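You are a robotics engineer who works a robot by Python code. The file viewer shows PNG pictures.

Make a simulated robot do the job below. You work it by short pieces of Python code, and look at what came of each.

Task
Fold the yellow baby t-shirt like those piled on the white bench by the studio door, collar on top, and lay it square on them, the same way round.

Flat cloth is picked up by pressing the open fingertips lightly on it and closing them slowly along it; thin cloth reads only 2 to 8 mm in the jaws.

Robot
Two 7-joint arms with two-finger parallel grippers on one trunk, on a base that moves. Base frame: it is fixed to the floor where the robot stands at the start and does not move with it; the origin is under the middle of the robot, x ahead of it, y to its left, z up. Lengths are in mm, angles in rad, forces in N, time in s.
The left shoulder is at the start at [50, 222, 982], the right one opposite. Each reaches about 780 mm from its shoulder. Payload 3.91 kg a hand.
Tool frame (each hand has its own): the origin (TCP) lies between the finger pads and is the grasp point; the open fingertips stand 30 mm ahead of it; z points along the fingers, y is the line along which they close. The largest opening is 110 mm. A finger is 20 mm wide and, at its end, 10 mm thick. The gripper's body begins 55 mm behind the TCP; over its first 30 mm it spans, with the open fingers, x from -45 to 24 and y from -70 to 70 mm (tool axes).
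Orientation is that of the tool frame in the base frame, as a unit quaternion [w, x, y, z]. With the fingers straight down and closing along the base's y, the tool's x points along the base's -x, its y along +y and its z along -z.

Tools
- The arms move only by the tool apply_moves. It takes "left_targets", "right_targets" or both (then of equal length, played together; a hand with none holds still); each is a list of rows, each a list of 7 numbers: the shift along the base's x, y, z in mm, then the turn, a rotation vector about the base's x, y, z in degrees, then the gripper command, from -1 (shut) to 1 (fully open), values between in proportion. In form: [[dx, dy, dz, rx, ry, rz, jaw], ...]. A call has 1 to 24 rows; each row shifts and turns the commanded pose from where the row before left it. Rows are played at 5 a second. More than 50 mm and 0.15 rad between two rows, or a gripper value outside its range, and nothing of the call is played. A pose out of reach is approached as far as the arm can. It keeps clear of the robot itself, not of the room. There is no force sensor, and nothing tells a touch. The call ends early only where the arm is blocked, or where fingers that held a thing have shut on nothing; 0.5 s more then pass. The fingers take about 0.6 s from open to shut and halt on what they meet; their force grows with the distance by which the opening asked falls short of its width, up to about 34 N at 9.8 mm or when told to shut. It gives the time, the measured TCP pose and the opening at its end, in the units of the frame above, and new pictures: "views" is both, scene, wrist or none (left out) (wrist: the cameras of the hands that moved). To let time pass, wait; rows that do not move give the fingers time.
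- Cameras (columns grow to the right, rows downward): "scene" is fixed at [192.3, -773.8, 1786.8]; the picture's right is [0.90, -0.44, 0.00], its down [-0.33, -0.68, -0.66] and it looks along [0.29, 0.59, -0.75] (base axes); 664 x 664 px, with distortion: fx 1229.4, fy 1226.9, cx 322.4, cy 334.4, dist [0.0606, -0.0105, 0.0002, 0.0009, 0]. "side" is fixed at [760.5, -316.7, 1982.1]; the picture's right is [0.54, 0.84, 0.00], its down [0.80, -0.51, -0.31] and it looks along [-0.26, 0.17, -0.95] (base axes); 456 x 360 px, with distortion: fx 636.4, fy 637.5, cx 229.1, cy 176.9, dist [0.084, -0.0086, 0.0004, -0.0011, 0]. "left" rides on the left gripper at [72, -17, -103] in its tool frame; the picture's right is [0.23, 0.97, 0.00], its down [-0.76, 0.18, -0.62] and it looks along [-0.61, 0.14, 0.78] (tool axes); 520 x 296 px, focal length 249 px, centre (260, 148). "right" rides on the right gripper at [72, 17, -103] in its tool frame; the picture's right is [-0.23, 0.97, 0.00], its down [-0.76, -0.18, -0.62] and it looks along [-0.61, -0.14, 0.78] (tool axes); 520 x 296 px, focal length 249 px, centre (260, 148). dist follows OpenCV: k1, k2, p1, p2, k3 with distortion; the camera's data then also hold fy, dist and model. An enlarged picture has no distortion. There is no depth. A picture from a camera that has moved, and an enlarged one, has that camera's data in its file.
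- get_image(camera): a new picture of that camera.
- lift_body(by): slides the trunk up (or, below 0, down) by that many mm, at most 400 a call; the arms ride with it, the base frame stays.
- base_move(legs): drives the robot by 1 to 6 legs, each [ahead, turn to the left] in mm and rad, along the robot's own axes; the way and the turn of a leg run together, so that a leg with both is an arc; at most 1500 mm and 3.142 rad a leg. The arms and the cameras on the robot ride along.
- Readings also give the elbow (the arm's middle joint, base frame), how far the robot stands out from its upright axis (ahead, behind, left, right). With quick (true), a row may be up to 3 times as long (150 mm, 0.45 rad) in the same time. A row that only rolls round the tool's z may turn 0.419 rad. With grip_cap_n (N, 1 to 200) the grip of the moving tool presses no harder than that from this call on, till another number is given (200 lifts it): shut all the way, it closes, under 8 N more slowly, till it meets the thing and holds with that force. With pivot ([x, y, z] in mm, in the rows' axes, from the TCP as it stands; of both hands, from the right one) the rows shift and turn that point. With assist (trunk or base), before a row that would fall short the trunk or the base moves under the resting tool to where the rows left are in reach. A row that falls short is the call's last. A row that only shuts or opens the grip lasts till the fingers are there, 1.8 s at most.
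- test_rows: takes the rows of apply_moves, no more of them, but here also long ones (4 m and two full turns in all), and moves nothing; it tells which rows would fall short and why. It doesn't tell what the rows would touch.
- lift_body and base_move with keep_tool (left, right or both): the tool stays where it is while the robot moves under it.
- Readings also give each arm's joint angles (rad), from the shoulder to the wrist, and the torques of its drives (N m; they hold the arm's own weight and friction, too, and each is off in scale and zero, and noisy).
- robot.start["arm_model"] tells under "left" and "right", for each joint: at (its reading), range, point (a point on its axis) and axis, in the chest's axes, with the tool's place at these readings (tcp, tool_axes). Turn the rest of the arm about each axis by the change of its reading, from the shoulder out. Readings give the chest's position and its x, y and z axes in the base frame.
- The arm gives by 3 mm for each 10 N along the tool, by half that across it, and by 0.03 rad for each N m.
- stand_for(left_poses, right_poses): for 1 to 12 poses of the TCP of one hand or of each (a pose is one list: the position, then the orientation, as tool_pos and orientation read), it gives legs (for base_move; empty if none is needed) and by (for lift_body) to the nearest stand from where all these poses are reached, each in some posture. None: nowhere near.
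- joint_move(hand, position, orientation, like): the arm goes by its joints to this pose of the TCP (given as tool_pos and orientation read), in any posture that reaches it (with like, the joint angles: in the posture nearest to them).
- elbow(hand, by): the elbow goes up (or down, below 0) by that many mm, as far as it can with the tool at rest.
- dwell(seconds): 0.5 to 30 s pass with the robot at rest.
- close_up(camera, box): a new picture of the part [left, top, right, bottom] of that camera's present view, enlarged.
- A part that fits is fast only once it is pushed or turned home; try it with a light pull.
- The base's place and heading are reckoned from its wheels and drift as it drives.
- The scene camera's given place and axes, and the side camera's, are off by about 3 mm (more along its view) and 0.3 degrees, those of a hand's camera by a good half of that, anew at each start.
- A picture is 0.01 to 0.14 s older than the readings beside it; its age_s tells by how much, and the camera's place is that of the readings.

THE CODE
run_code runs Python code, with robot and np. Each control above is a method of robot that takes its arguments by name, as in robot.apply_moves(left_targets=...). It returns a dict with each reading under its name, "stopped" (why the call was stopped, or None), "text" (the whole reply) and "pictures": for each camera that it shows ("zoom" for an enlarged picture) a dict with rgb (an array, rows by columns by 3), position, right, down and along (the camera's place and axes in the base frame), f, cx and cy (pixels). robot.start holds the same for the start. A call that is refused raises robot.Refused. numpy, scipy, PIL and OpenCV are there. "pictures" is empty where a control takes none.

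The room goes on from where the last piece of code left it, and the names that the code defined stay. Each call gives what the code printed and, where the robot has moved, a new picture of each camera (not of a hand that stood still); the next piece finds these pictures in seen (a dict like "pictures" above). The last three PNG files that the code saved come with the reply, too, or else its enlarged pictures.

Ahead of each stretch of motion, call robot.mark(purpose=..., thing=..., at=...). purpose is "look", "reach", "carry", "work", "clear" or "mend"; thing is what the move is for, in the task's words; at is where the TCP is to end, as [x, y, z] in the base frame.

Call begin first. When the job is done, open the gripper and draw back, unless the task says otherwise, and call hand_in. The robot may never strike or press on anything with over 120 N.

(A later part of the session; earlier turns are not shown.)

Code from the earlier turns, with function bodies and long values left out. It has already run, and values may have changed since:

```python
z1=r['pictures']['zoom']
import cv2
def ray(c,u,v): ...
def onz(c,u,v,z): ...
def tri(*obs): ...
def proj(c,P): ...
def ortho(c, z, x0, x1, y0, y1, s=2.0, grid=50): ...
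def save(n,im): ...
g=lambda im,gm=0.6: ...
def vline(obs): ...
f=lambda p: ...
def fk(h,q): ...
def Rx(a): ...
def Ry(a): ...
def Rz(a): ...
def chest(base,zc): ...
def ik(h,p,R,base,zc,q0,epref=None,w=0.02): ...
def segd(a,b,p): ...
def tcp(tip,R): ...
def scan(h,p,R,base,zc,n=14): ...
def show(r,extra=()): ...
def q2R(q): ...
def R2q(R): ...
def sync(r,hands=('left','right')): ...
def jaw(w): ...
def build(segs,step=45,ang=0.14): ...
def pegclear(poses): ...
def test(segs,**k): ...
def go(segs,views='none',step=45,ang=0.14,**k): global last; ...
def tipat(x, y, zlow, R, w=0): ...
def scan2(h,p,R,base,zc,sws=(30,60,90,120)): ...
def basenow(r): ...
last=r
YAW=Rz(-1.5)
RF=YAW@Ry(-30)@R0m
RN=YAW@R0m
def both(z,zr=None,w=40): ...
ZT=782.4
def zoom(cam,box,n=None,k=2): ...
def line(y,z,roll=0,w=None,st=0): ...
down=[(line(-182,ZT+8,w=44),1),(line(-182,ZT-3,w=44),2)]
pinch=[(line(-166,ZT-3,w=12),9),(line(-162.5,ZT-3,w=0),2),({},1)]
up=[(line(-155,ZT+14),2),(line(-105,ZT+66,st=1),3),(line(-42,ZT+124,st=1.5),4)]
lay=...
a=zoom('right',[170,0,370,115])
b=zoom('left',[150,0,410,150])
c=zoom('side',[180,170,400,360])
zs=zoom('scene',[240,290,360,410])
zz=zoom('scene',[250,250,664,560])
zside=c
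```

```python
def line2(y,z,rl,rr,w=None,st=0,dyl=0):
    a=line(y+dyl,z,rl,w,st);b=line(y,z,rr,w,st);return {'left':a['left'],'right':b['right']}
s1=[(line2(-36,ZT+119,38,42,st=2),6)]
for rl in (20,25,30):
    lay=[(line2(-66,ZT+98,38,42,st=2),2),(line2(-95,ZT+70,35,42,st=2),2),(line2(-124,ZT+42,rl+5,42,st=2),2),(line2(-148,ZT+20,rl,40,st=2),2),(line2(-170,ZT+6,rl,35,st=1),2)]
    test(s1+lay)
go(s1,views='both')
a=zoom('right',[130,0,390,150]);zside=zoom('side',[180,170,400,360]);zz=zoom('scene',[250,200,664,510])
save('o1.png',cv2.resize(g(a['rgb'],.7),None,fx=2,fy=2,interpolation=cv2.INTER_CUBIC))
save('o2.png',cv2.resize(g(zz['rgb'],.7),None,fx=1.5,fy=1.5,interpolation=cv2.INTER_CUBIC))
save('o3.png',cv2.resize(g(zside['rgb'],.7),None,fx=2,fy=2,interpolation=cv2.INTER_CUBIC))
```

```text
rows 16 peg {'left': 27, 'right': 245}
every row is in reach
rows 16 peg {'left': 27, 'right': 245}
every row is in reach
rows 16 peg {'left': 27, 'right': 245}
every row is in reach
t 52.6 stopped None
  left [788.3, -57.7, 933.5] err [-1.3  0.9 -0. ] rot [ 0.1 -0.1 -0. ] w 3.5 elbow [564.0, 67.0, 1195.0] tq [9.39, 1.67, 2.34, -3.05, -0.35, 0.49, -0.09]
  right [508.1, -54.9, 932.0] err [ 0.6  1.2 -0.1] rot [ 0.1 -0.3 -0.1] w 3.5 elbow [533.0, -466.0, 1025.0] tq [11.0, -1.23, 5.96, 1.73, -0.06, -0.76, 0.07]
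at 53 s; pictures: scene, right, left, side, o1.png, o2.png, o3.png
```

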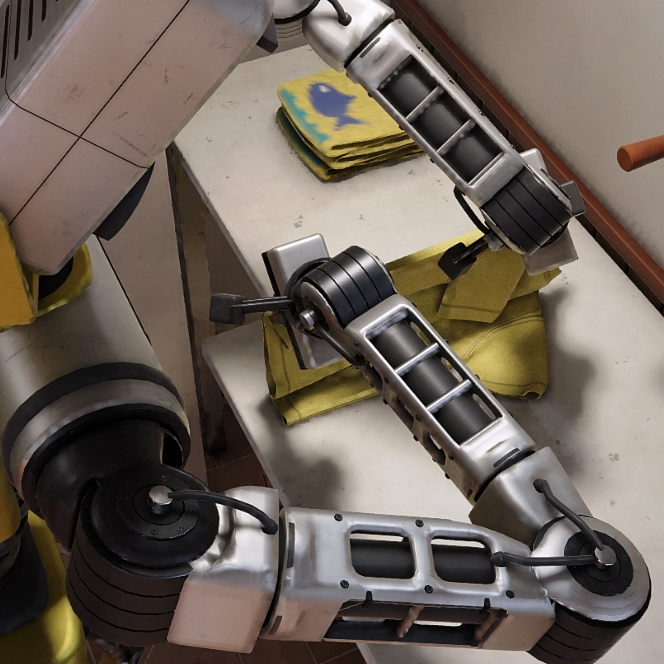

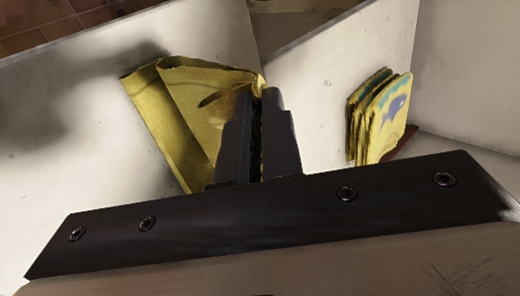

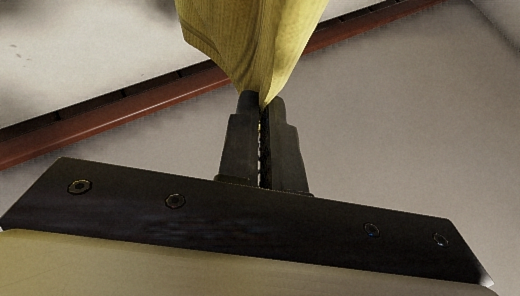

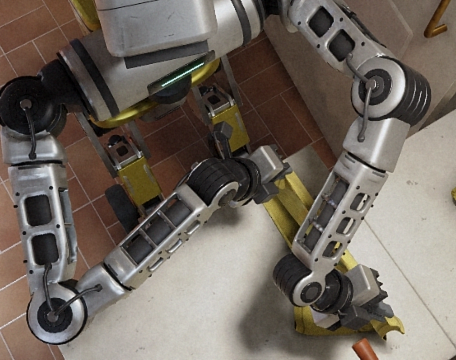

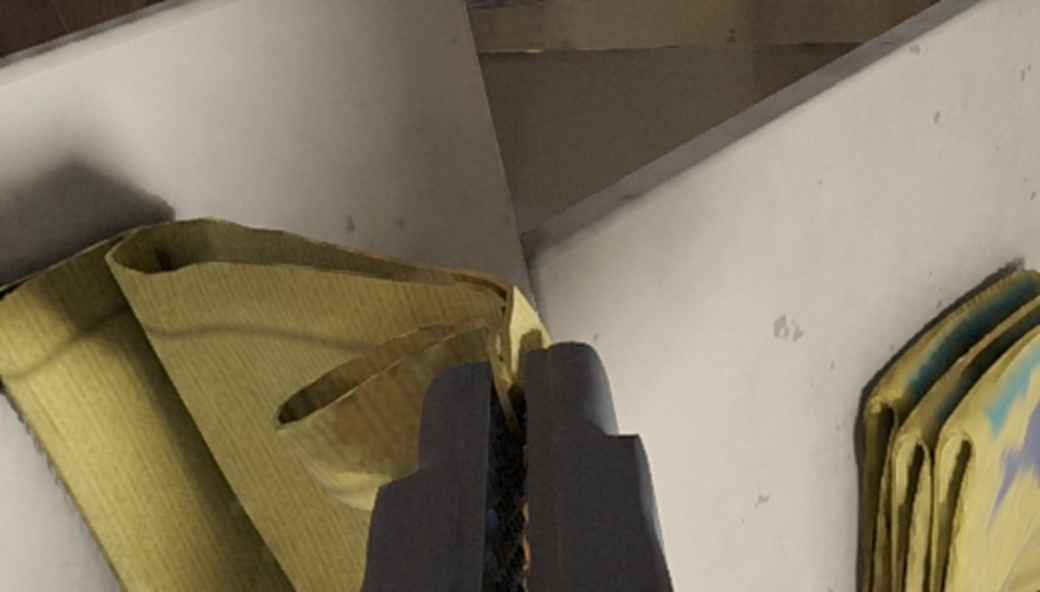

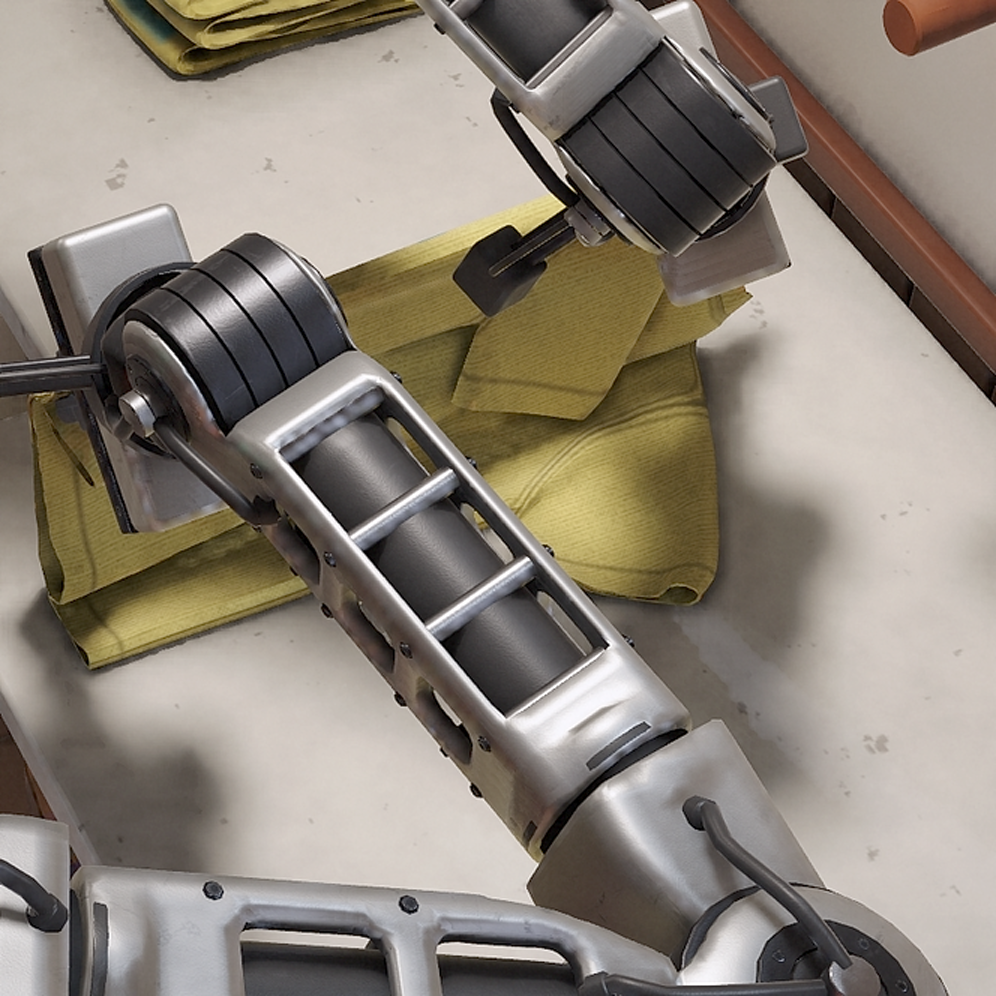

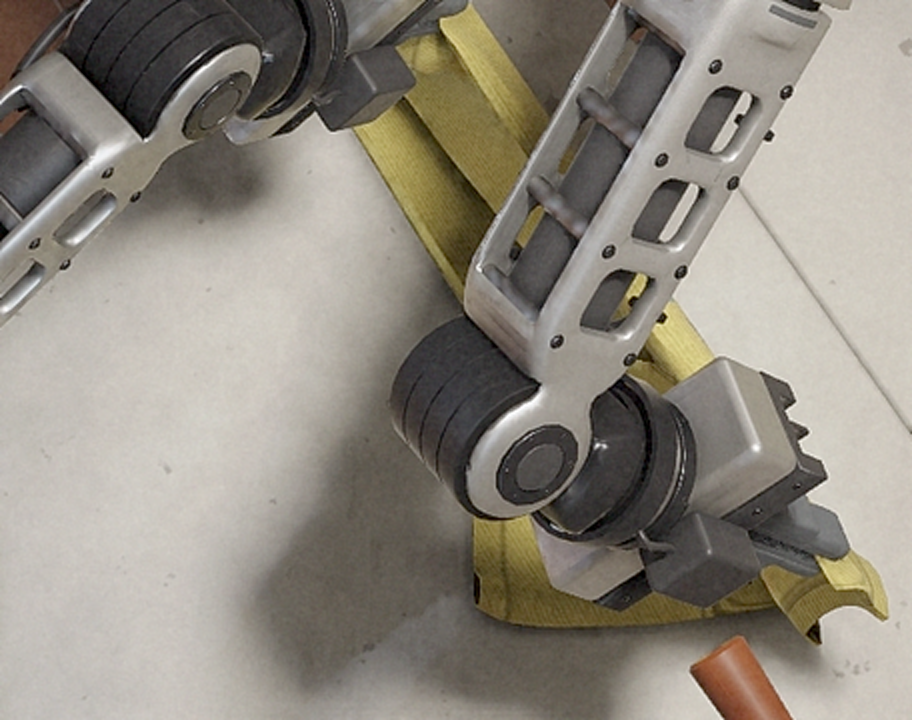

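```python
def onx(c,u,v,x):
    o,d=ray(c,u,v);return (o+d*(x-o[0])/d[0]).round()
print('corner',tri((a,140,212),(zz,92/1.5,485/1.5)))
print('A',[onx(zz,583/1.5,420/1.5,x) for x in(745,751,757)],'B',[onx(zz,455/1.5,403/1.5,x) for x in(678,683,688)])
print('left flap edge',onz(zz,90/1.5,668/1.5,780),'Ltip',onz(zz,695/1.5,603/1.5,780))
zp=zoom('right',[325,55,435,175],'o1.png',3);print({k:v for k,v in zp.items() if k!='rgb'})
```

```text
corner (array([510. , -54. , 864.7]), [0.6, 0.6])
A [array([745., -64., 798.]), array([751., -57., 787.]), array([757., -49., 776.])] B [array([678., -61., 838.]), array([683., -54., 829.]), array([688., -46., 819.])]
left flap edge [494.50460499 -79.90722887 780.        ] Ltip [ 742.8700431  -163.49870854  780.        ]
{'position': array([ 433.7, -109.3, 1020.3]), 'right': array([0.2451, 0.7176, 0.6519]), 'down': array([ 0.7444, -0.5701,  0.3478]), 'along': array([ 0.6211,  0.4   , -0.6739]), 'f': 614.8, 'cx': -36.0, 'cy': 229.4, 'age_s': 0.033}
at 53 s; pictures: o1.png
```

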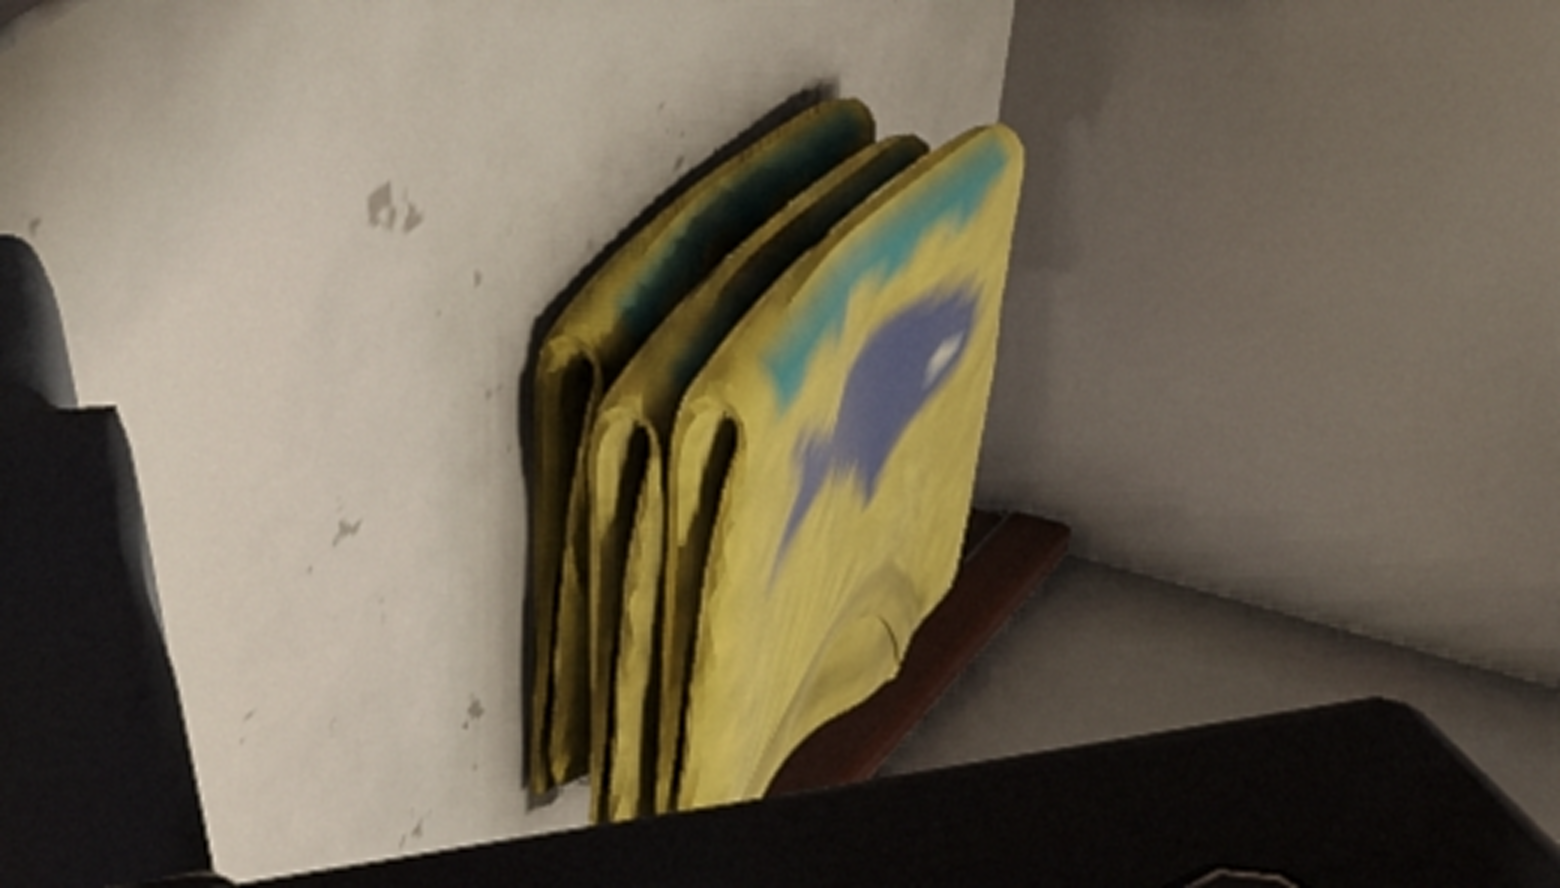

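```python
s2=[(line2(-62,ZT+98,38,43,st=2),2),(line2(-88,ZT+66,36,45,st=2),2),(line2(-106,ZT+42,35,45,st=2),2),(line2(-130,ZT+27,33,45,st=2),2)]
s3=[(line2(-150,ZT+16,31,42,st=2),2),(line2(-168,ZT+6,30,35,st=1),2)]
test(s2+s3)
go(s2,views='both')
a=zoom('right',[130,0,390,150]);b=zoom('left',[130,0,390,150]);zside=zoom('side',[180,170,400,360]);zz=zoom('scene',[250,250,664,560])
save('o1.png',cv2.resize(np.vstack([g(a['rgb'],.7),g(b['rgb'],.7)]),None,fx=2,fy=2,interpolation=cv2.INTER_CUBIC))
save('o2.png',cv2.resize(g(zz['rgb'],.7),None,fx=1.5,fy=1.5,interpolation=cv2.INTER_CUBIC))
save('o3.png',cv2.resize(g(zside['rgb'],.7),None,fx=2,fy=2,interpolation=cv2.INTER_CUBIC))
```

```text
rows 12 peg {'left': 29, 'right': 245}
every row is in reach
t 55.5 stopped None
  left [788.5, -149.0, 841.5] err [-1.1  1.8 -0.7] rot [ 0.  -0.2  0.2] w 3.5 elbow [565.0, -1.0, 1089.0] tq [9.5, 0.27, 2.27, -1.91, -0.36, 0.2, 0.0]
  right [507.7, -150.6, 839.4] err [ 0.3  0.6 -0.1] rot [-0.2 -0.2 -0.2] w 3.5 elbow [448.0, -567.0, 1000.0] tq [8.41, 0.28, 4.7, 3.37, 0.27, -0.83, 0.02]
at 56 s; pictures: scene, right, left, side, o1.png, o2.png, o3.png
```

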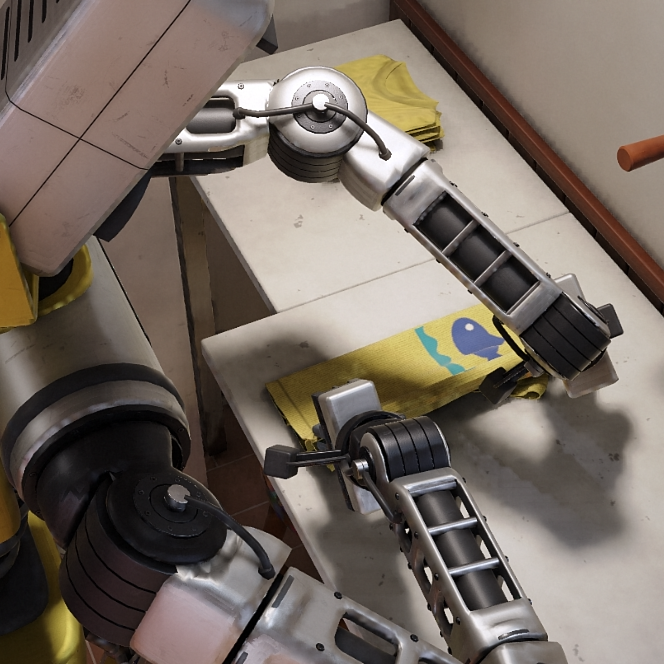

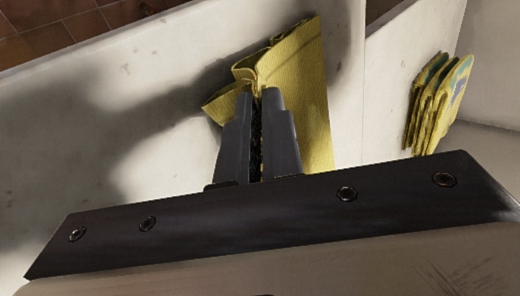

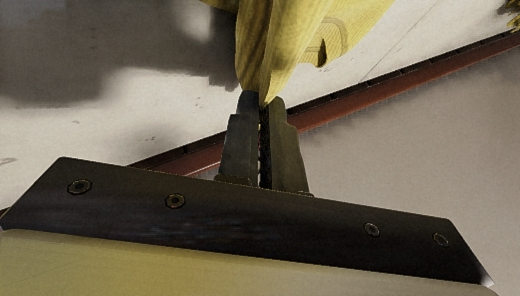

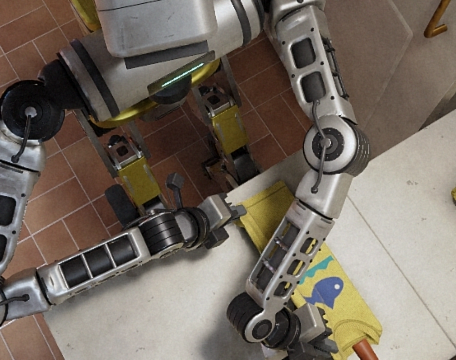

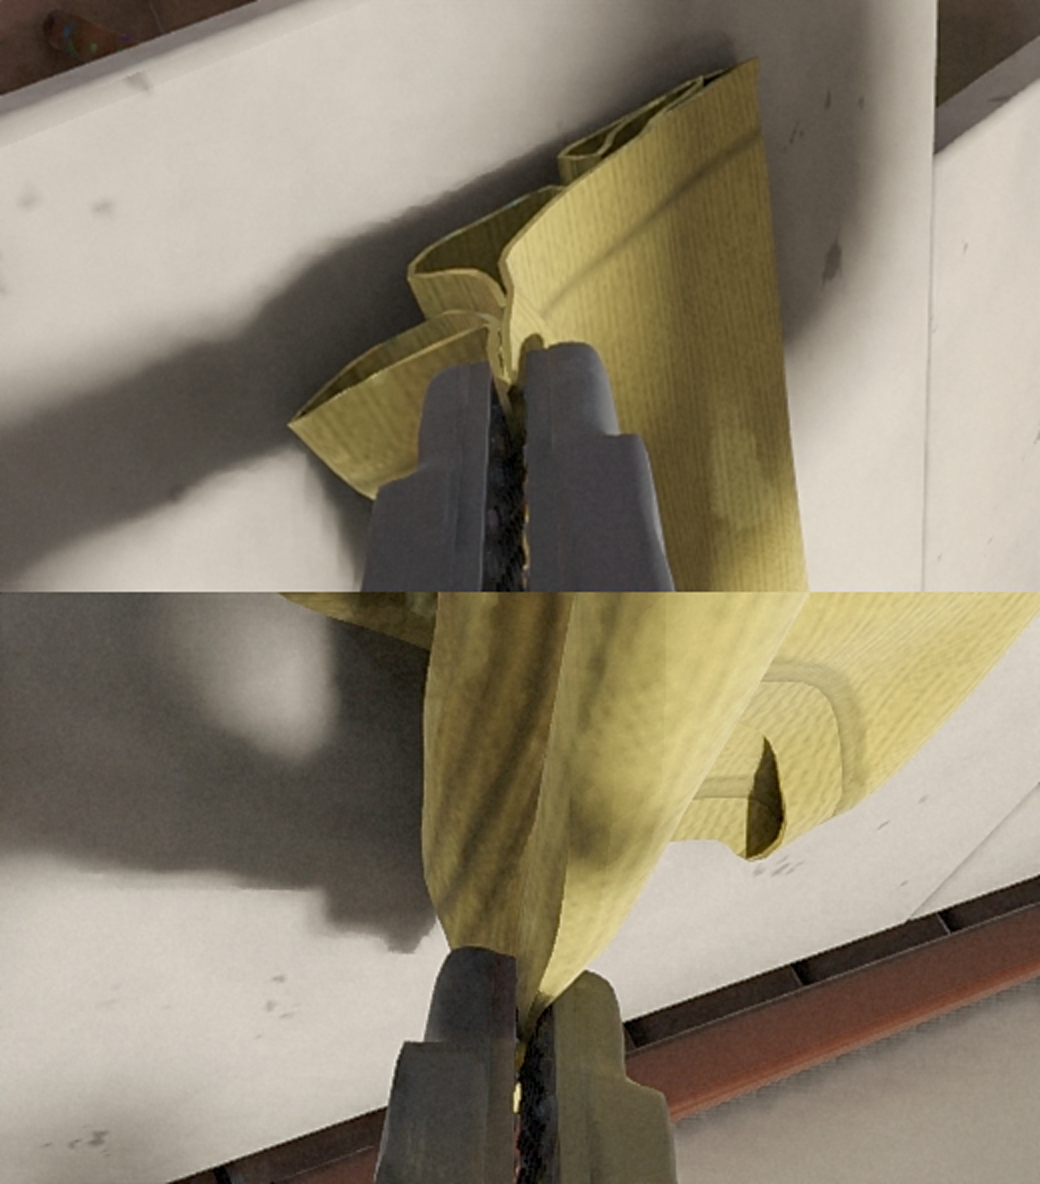

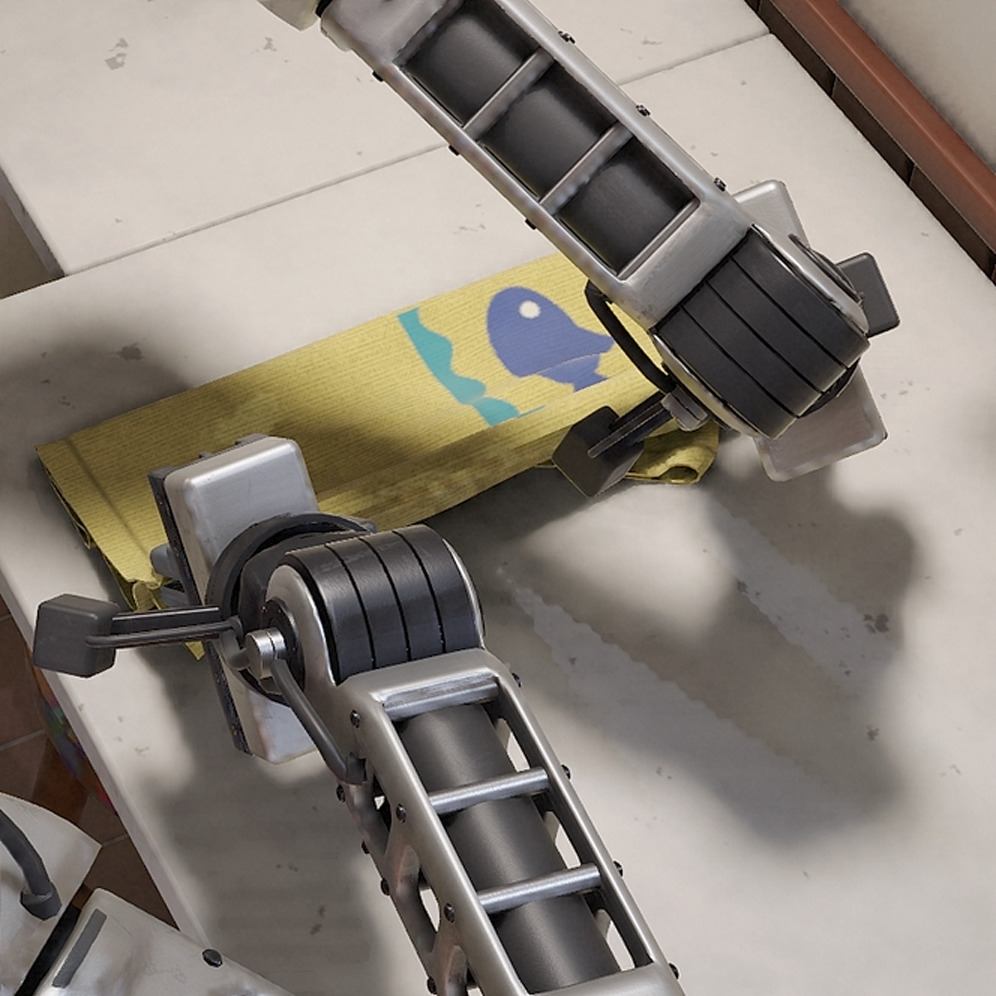

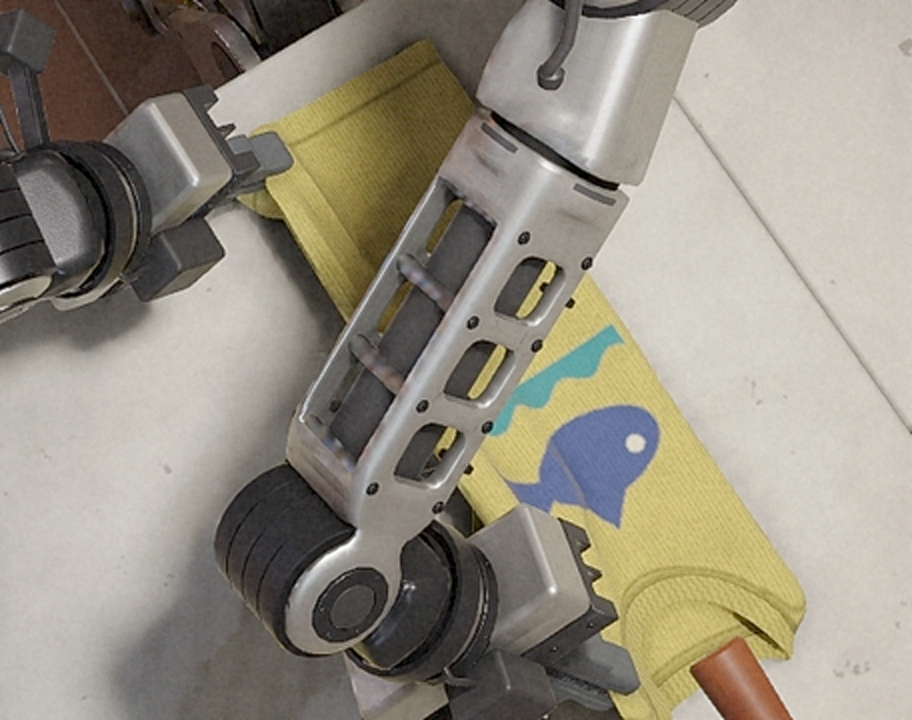

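```python
def lowbody(p,R):
    pts=np.array([[x,y,z] for x in(-45,24) for y in(-71,71) for z in(-55,-85)]+[[x,y,z] for x in(55,90) for y in(-38,38) for z in(-85,-125)]+[[x,y,-190] for x in(-55,55) for y in(-65,65)])
    return round(float((p+pts@R.T)[:,2].min()),1)
def two(L,Rr,st=2):
    return {'left':line(*L,st=st)['left'],'right':line(*Rr,st=st)['right']}
s4=[(two((-130,ZT+30,33),(-120,ZT+50,60)),2),(two((-130,ZT+32,33),(-120,ZT+48,78)),3)]
s5=[(two((-138,ZT+26,33),(-132,ZT+32,72)),2),(two((-148,ZT+18,32),(-147,ZT+19,62)),2)]
s6=[(two((-160,ZT+10,31),(-160,ZT+9,52)),2),(two((-168,ZT+6,30),(-168,ZT+5,36),st=1),3)]
test(s4+s5+s6);print([lowbody(*p) for p in build(s4+s5+s6)[2]['right']])
robot.mark(purpose='mend',thing='hem corner of the right flap',at=s4[-1][0]['right'][0].round().tolist())
go(s4,views='both');print(last['right_joint angles'])
def look2(n=1):
    a=zoom('right',[130,0,390,150]);zz=zoom('scene',[240,330,440,530]);zside=zoom('side',[200,160,340,280])
    save('o1.png',cv2.resize(g(a['rgb'],.7),None,fx=2,fy=2,interpolation=cv2.INTER_CUBIC))
    save('o2.png',g(zz['rgb'],.7));save('o3.png',cv2.resize(g(zside['rgb'],.7),None,fx=2,fy=2,interpolation=cv2.INTER_CUBIC))
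    return a,zz,zside
a,zz,zside=look2()
```

```text
rows 14 peg {'left': 71, 'right': 269}
every row is in reach
[826.0, 824.2, 812.6, 801.5, 790.9, 787.9, 785.0, 787.2, 789.7, 793.5, 797.6, 805.6, 813.7, 821.8]
t 57.2 stopped None
  left [788.6, -149.2, 846.8] err [-1.   1.6 -0.4] rot [ 0.1 -0.3  0. ] w 3.5 elbow [565.0, -0.0, 1093.0] tq [9.17, 0.22, 2.16, -2.25, -0.4, 0.27, -0.09]
  right [508.0, -148.3, 848.7] err [ 0.8  1.  -0.2] rot [-0.1  0.   0. ] w 3.5 elbow [366.0, -582.0, 941.0] tq [7.51, 2.58, 4.17, 4.75, 0.38, -0.16, 0.05]
[0.541, 0.935, -1.236, 2.135, -0.976, 0.426, -3.009]
at 58 s; pictures: scene, right, left, side, o1.png, o2.png, o3.png
```

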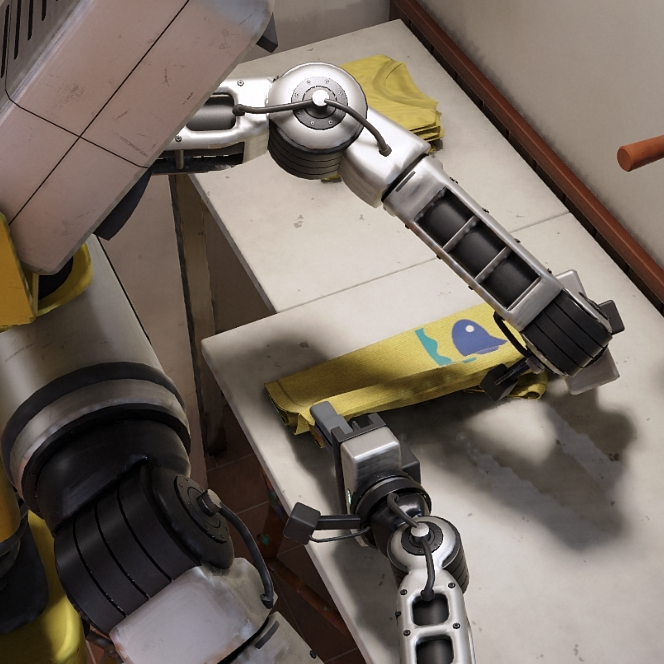

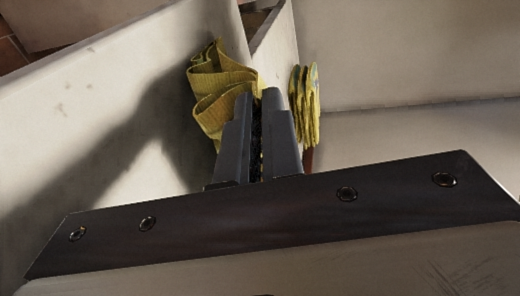

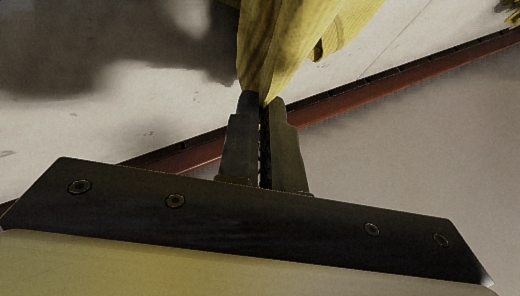

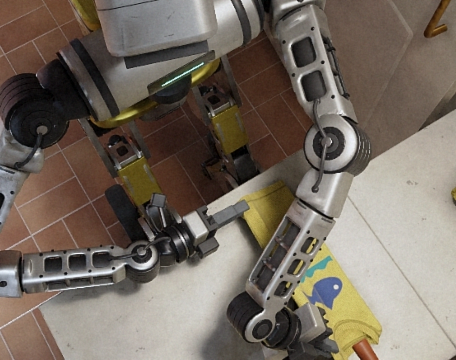

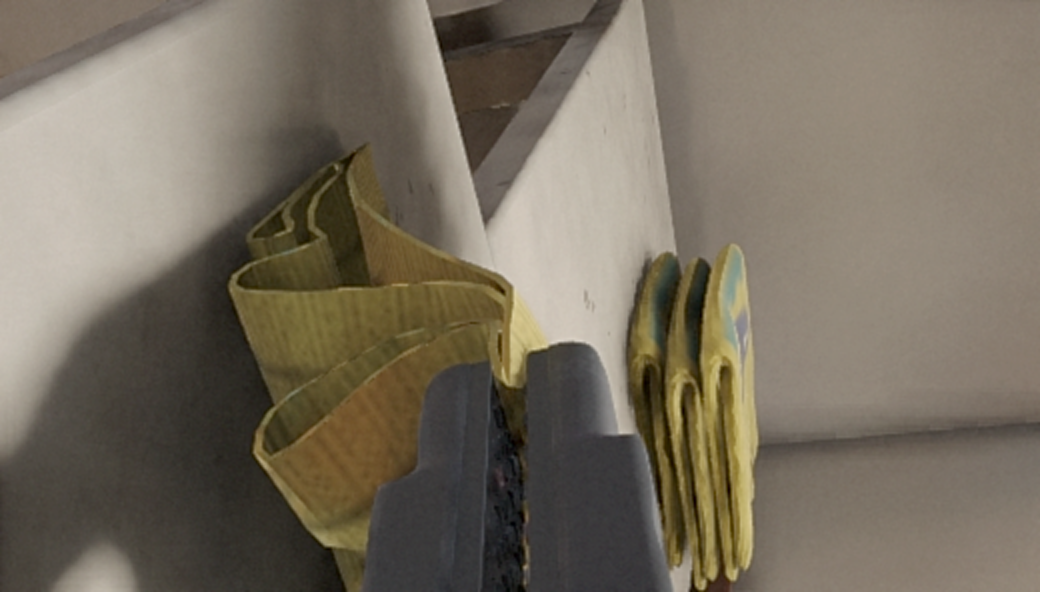

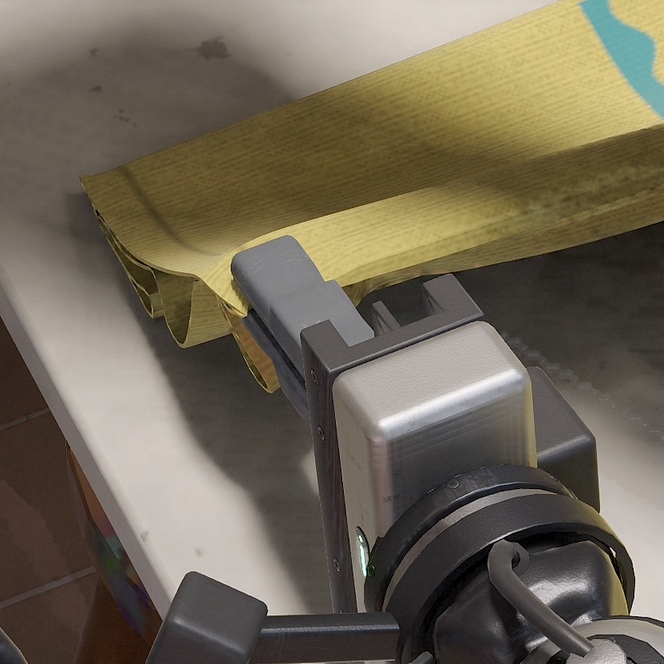

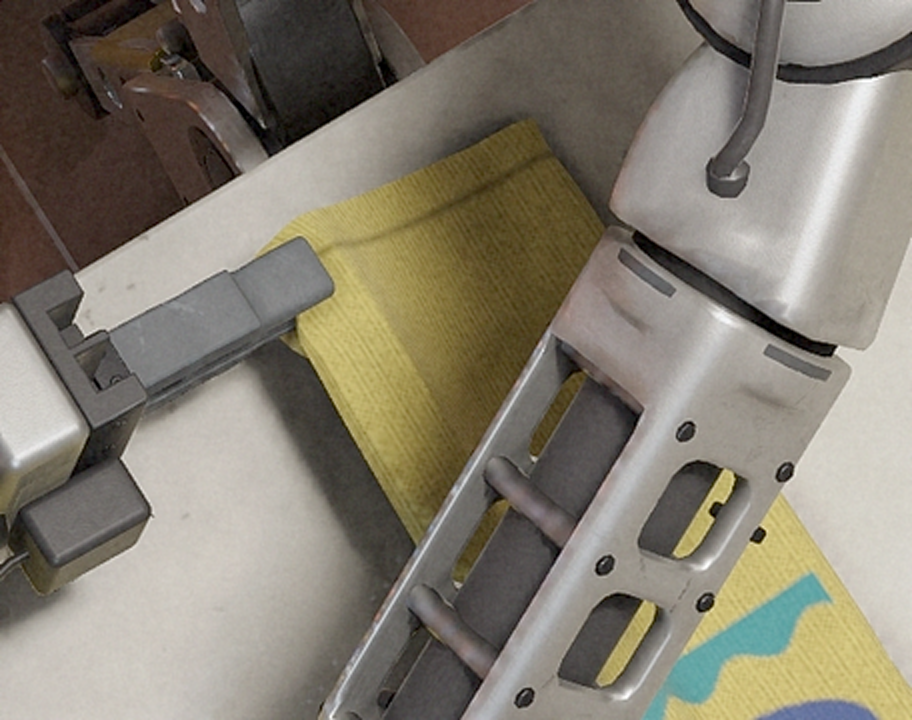

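```python
print('corner',tri((a,128,226),(zz,270,392)),'belly',tri((a,116,142),(zz,184,348)),'base',tri((a,247,162),(zz,222,302)))
print('pile eye',tri((z1,210,244),(a,372,163)))
za=a
s5=[(two((-132,ZT+28,33),(-124,ZT+34,74)),2),(two((-140,ZT+23,33),(-138,ZT+27,68)),2),(two((-152,ZT+16,32),(-152,ZT+19,62)),2)]
test(s5);print([lowbody(*p) for p in build(s5)[2]['right']])
robot.mark(purpose='work',thing='right side of the t-shirt, fold under',at=s6[-1][0]['right'][0].round().tolist())
go(s5,views='both')
a,zz,zside=look2()
```

```text
corner (array([ 501.6, -137.5,  808.8]), [3.0, 3.0]) belly (array([ 489.2, -104.6,  796.2]), [2.7, 2.7]) base (array([ 491.1, -127.8,  846.2]), [2.8, 2.8])
pile eye (array([732.9, 329.2, 842.3]), [4.1, 4.1])
rows 6 peg {'left': 73, 'right': 287}
every row is in reach
[787.2, 783.6, 785.2, 787.0, 788.3, 789.7]
t 59.2 stopped None
  left [788.6, -171.3, 831.8] err [-1.   1.1  0.5] rot [-0.2 -0.1  0.1] w 3.5 elbow [555.0, -24.0, 1076.0] tq [8.74, -0.09, 2.03, -2.83, -0.37, 0.17, -0.14]
  right [507.8, -177.9, 825.9] err [ 0.5  0.6 -0.6] rot [-0.2  0.   0.2] w 3.5 elbow [380.0, -599.0, 979.0] tq [7.53, 2.18, 4.47, 3.98, 0.32, -0.43, 0.06]
at 59 s; pictures: scene, right, left, side, o1.png, o2.png, o3.png
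```

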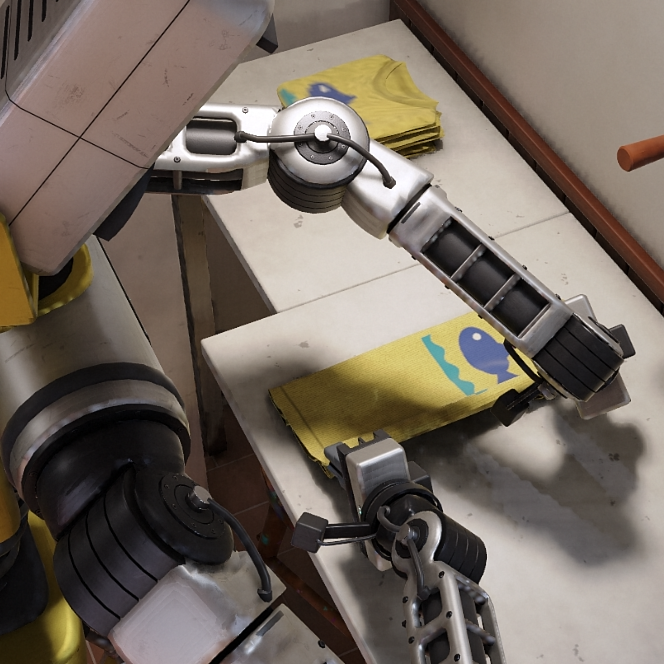

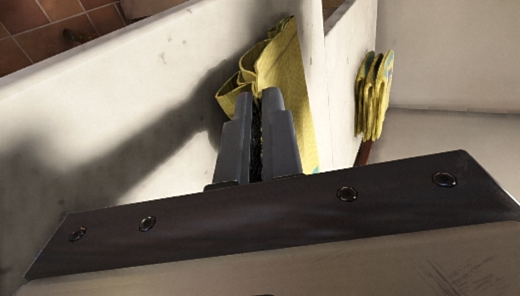

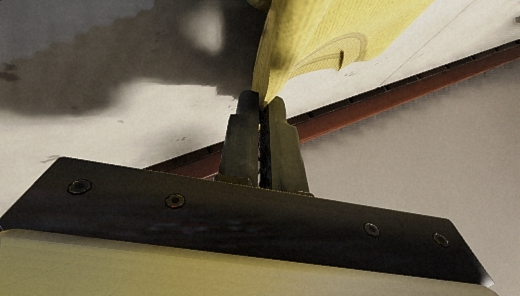

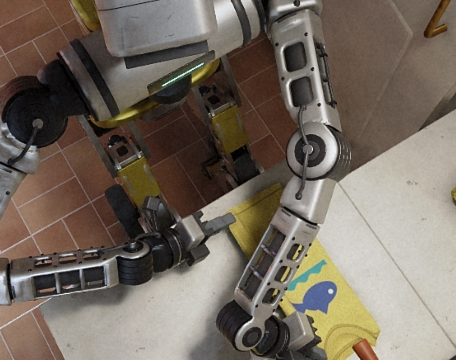

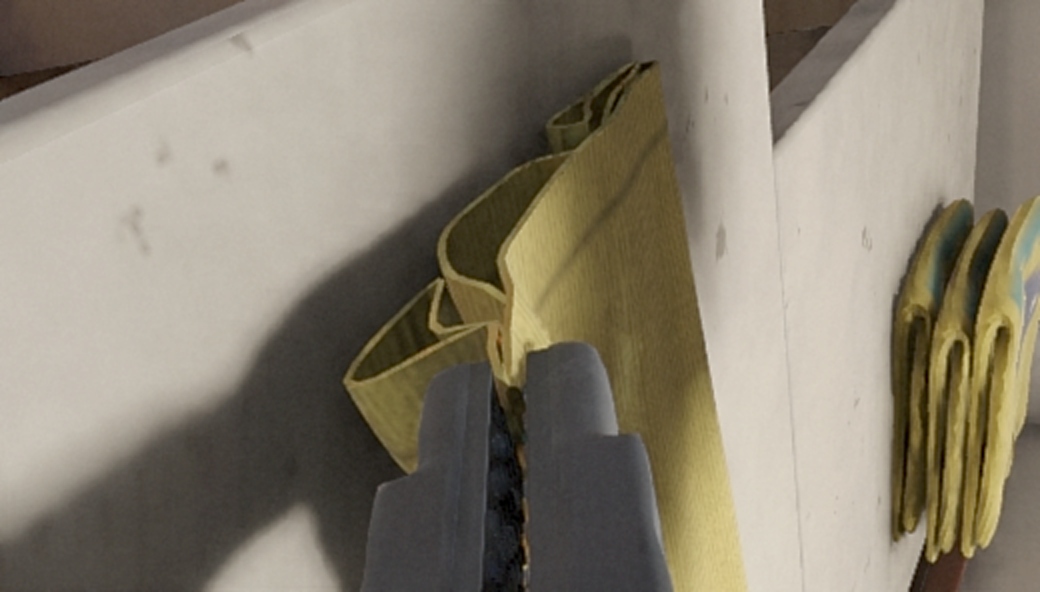

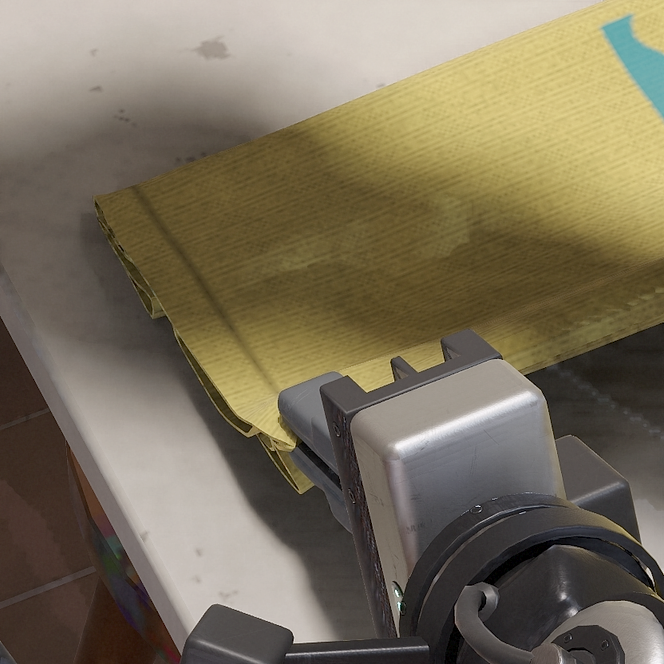

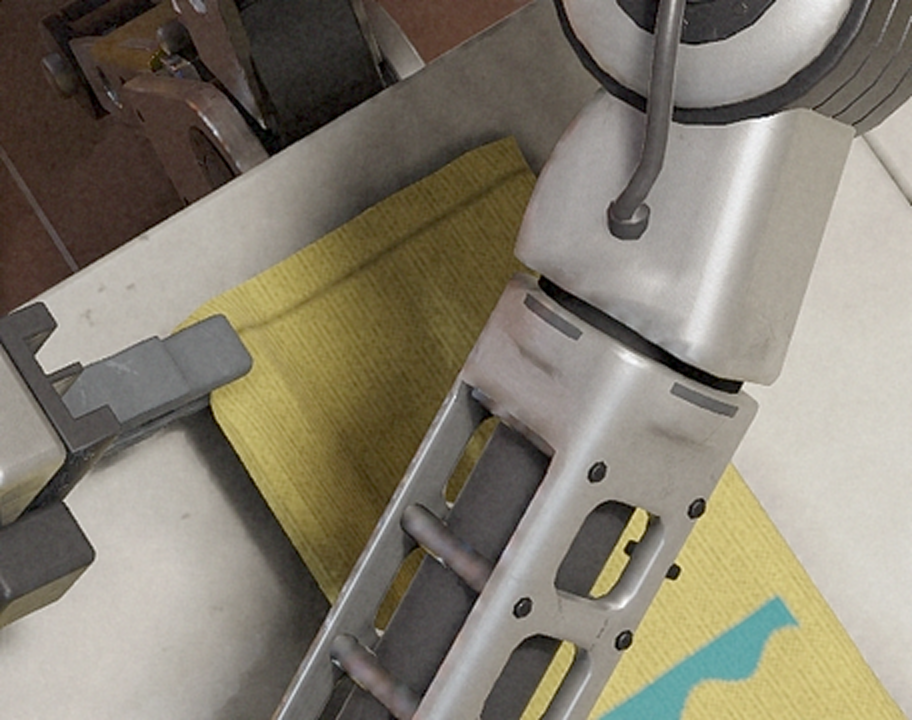

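```python
print('corner',tri((a,172,191),(zz,302,492)),'base',tri((a,248,163),(zz,262,432)),'left apex',tri((a,328,31),(zz,96,198)))
a2=zoom('right',[195,60,285,135]);z2=zoom('scene',[295,430,365,500])
save('o1.png',cv2.resize(g(a2['rgb'],.55),None,fx=2,fy=2,interpolation=cv2.INTER_CUBIC));save('o2.png',g(z2['rgb'],.55))
z3=zoom('scene',[330,290,630,500]);save('o3.png',cv2.resize(g(z3['rgb'],.6),None,fx=1.5,fy=1.5,interpolation=cv2.INTER_CUBIC))
for z in (780,785,790): print(z,onz(a,172,191,z).round(),onz(a,204,235,z).round())
```

```text
corner (array([ 501.5, -159.1,  785.9]), [3.0, 3.0]) base (array([ 492.5, -154.4,  814.8]), [1.3, 1.3]) left apex (array([491.3, -39.1, 793.6]), [1.6, 1.6])
780 [ 503. -151.  780.] [ 526. -144.  780.]
785 [ 500. -156.  785.] [ 522. -149.  785.]
790 [ 497. -161.  790.] [ 518. -154.  790.]
at 59 s; pictures: o1.png, o2.png, o3.png
```

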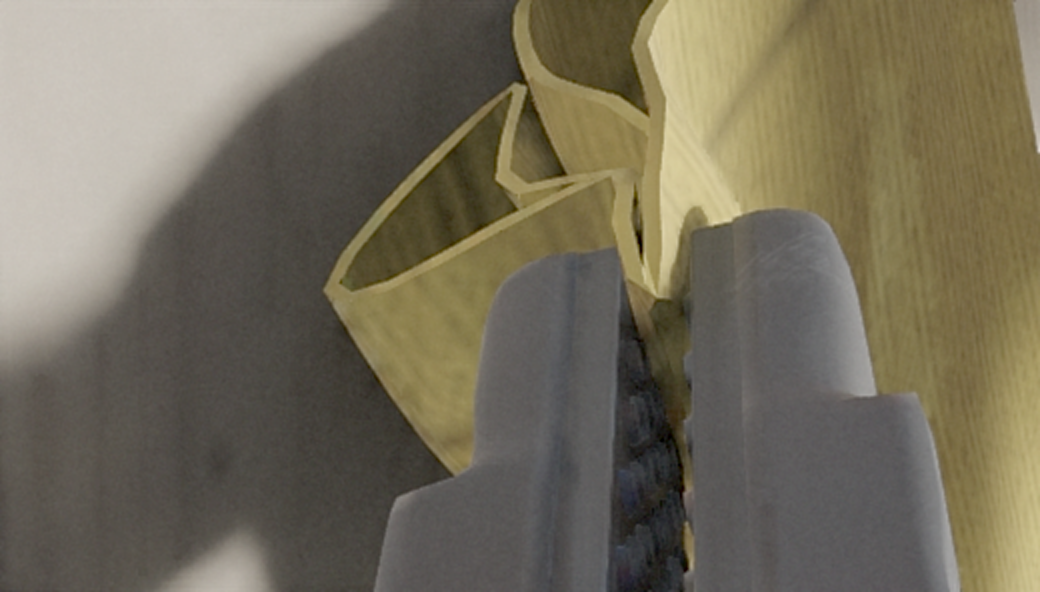

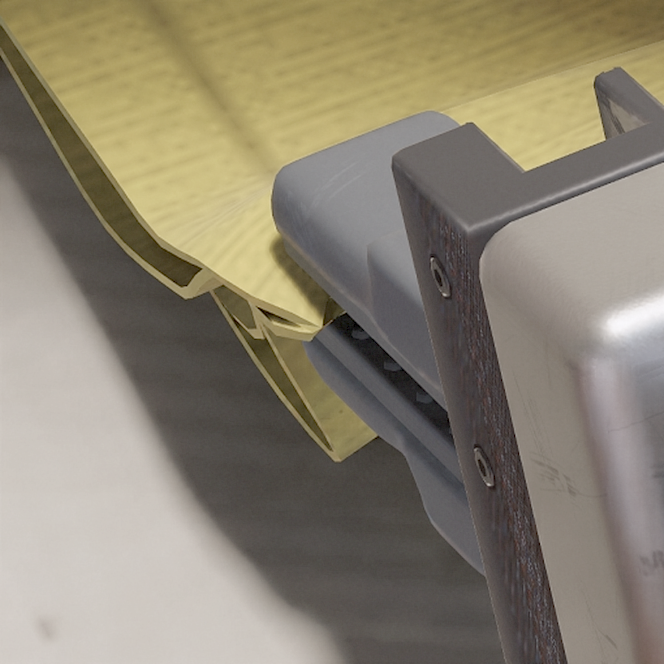

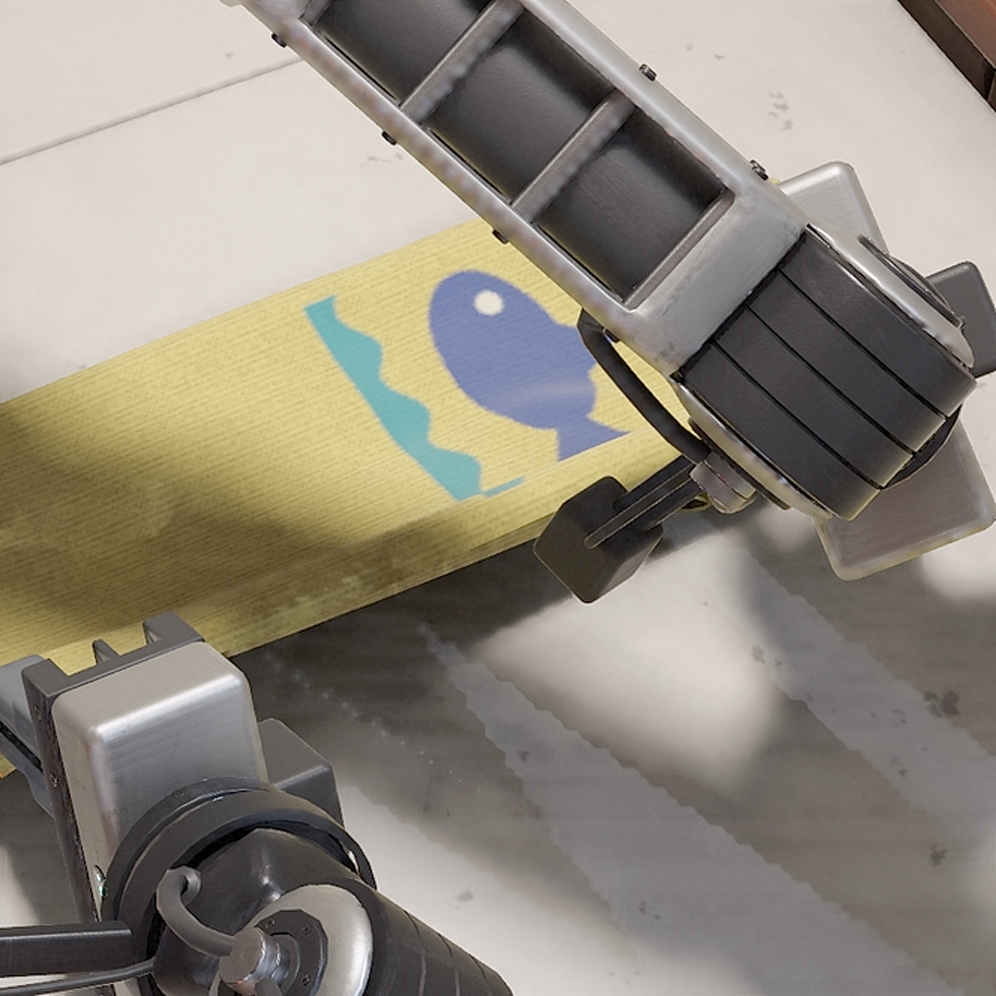

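```python
s6=[(two((-160,ZT+12,32),(-164,ZT+15,63)),2),(two((-166,ZT+8,31),(-172,ZT+8,58)),2)]
test(s6);print([lowbody(*p) for p in build(s6)[2]['right']])
go(s6,views='both')
a,zz,zside=look2()
a2=zoom('right',[195,50,305,135]);save('o2.png',cv2.resize(g(a2['rgb'],.55),None,fx=2,fy=2,interpolation=cv2.INTER_CUBIC))
save('o3.png',g(zz['rgb'],.6))
```

```text
rows 4 peg {'left': 93, 'right': 295}
every row is in reach
[786.8, 783.9, 784.8, 785.8]
t 60.5 stopped None
  left [788.2, -183.9, 823.9] err [-1.5  2.1  0.5] rot [ 0.  -0.3 -0. ] w 3.5 elbow [549.0, -33.0, 1060.0] tq [9.61, 0.04, 1.89, -1.58, -0.43, 0.09, -0.02]
  right [507.5, -196.4, 816.8] err [ 0.2  1.  -0.1] rot [-0.  -0.2 -0. ] w 3.5 elbow [374.0, -606.0, 988.0] tq [6.44, 2.95, 4.31, 3.62, 0.43, -0.57, -0.05]
at 60 s; pictures: scene, right, left, side, o1.png, o2.png, o3.png
```

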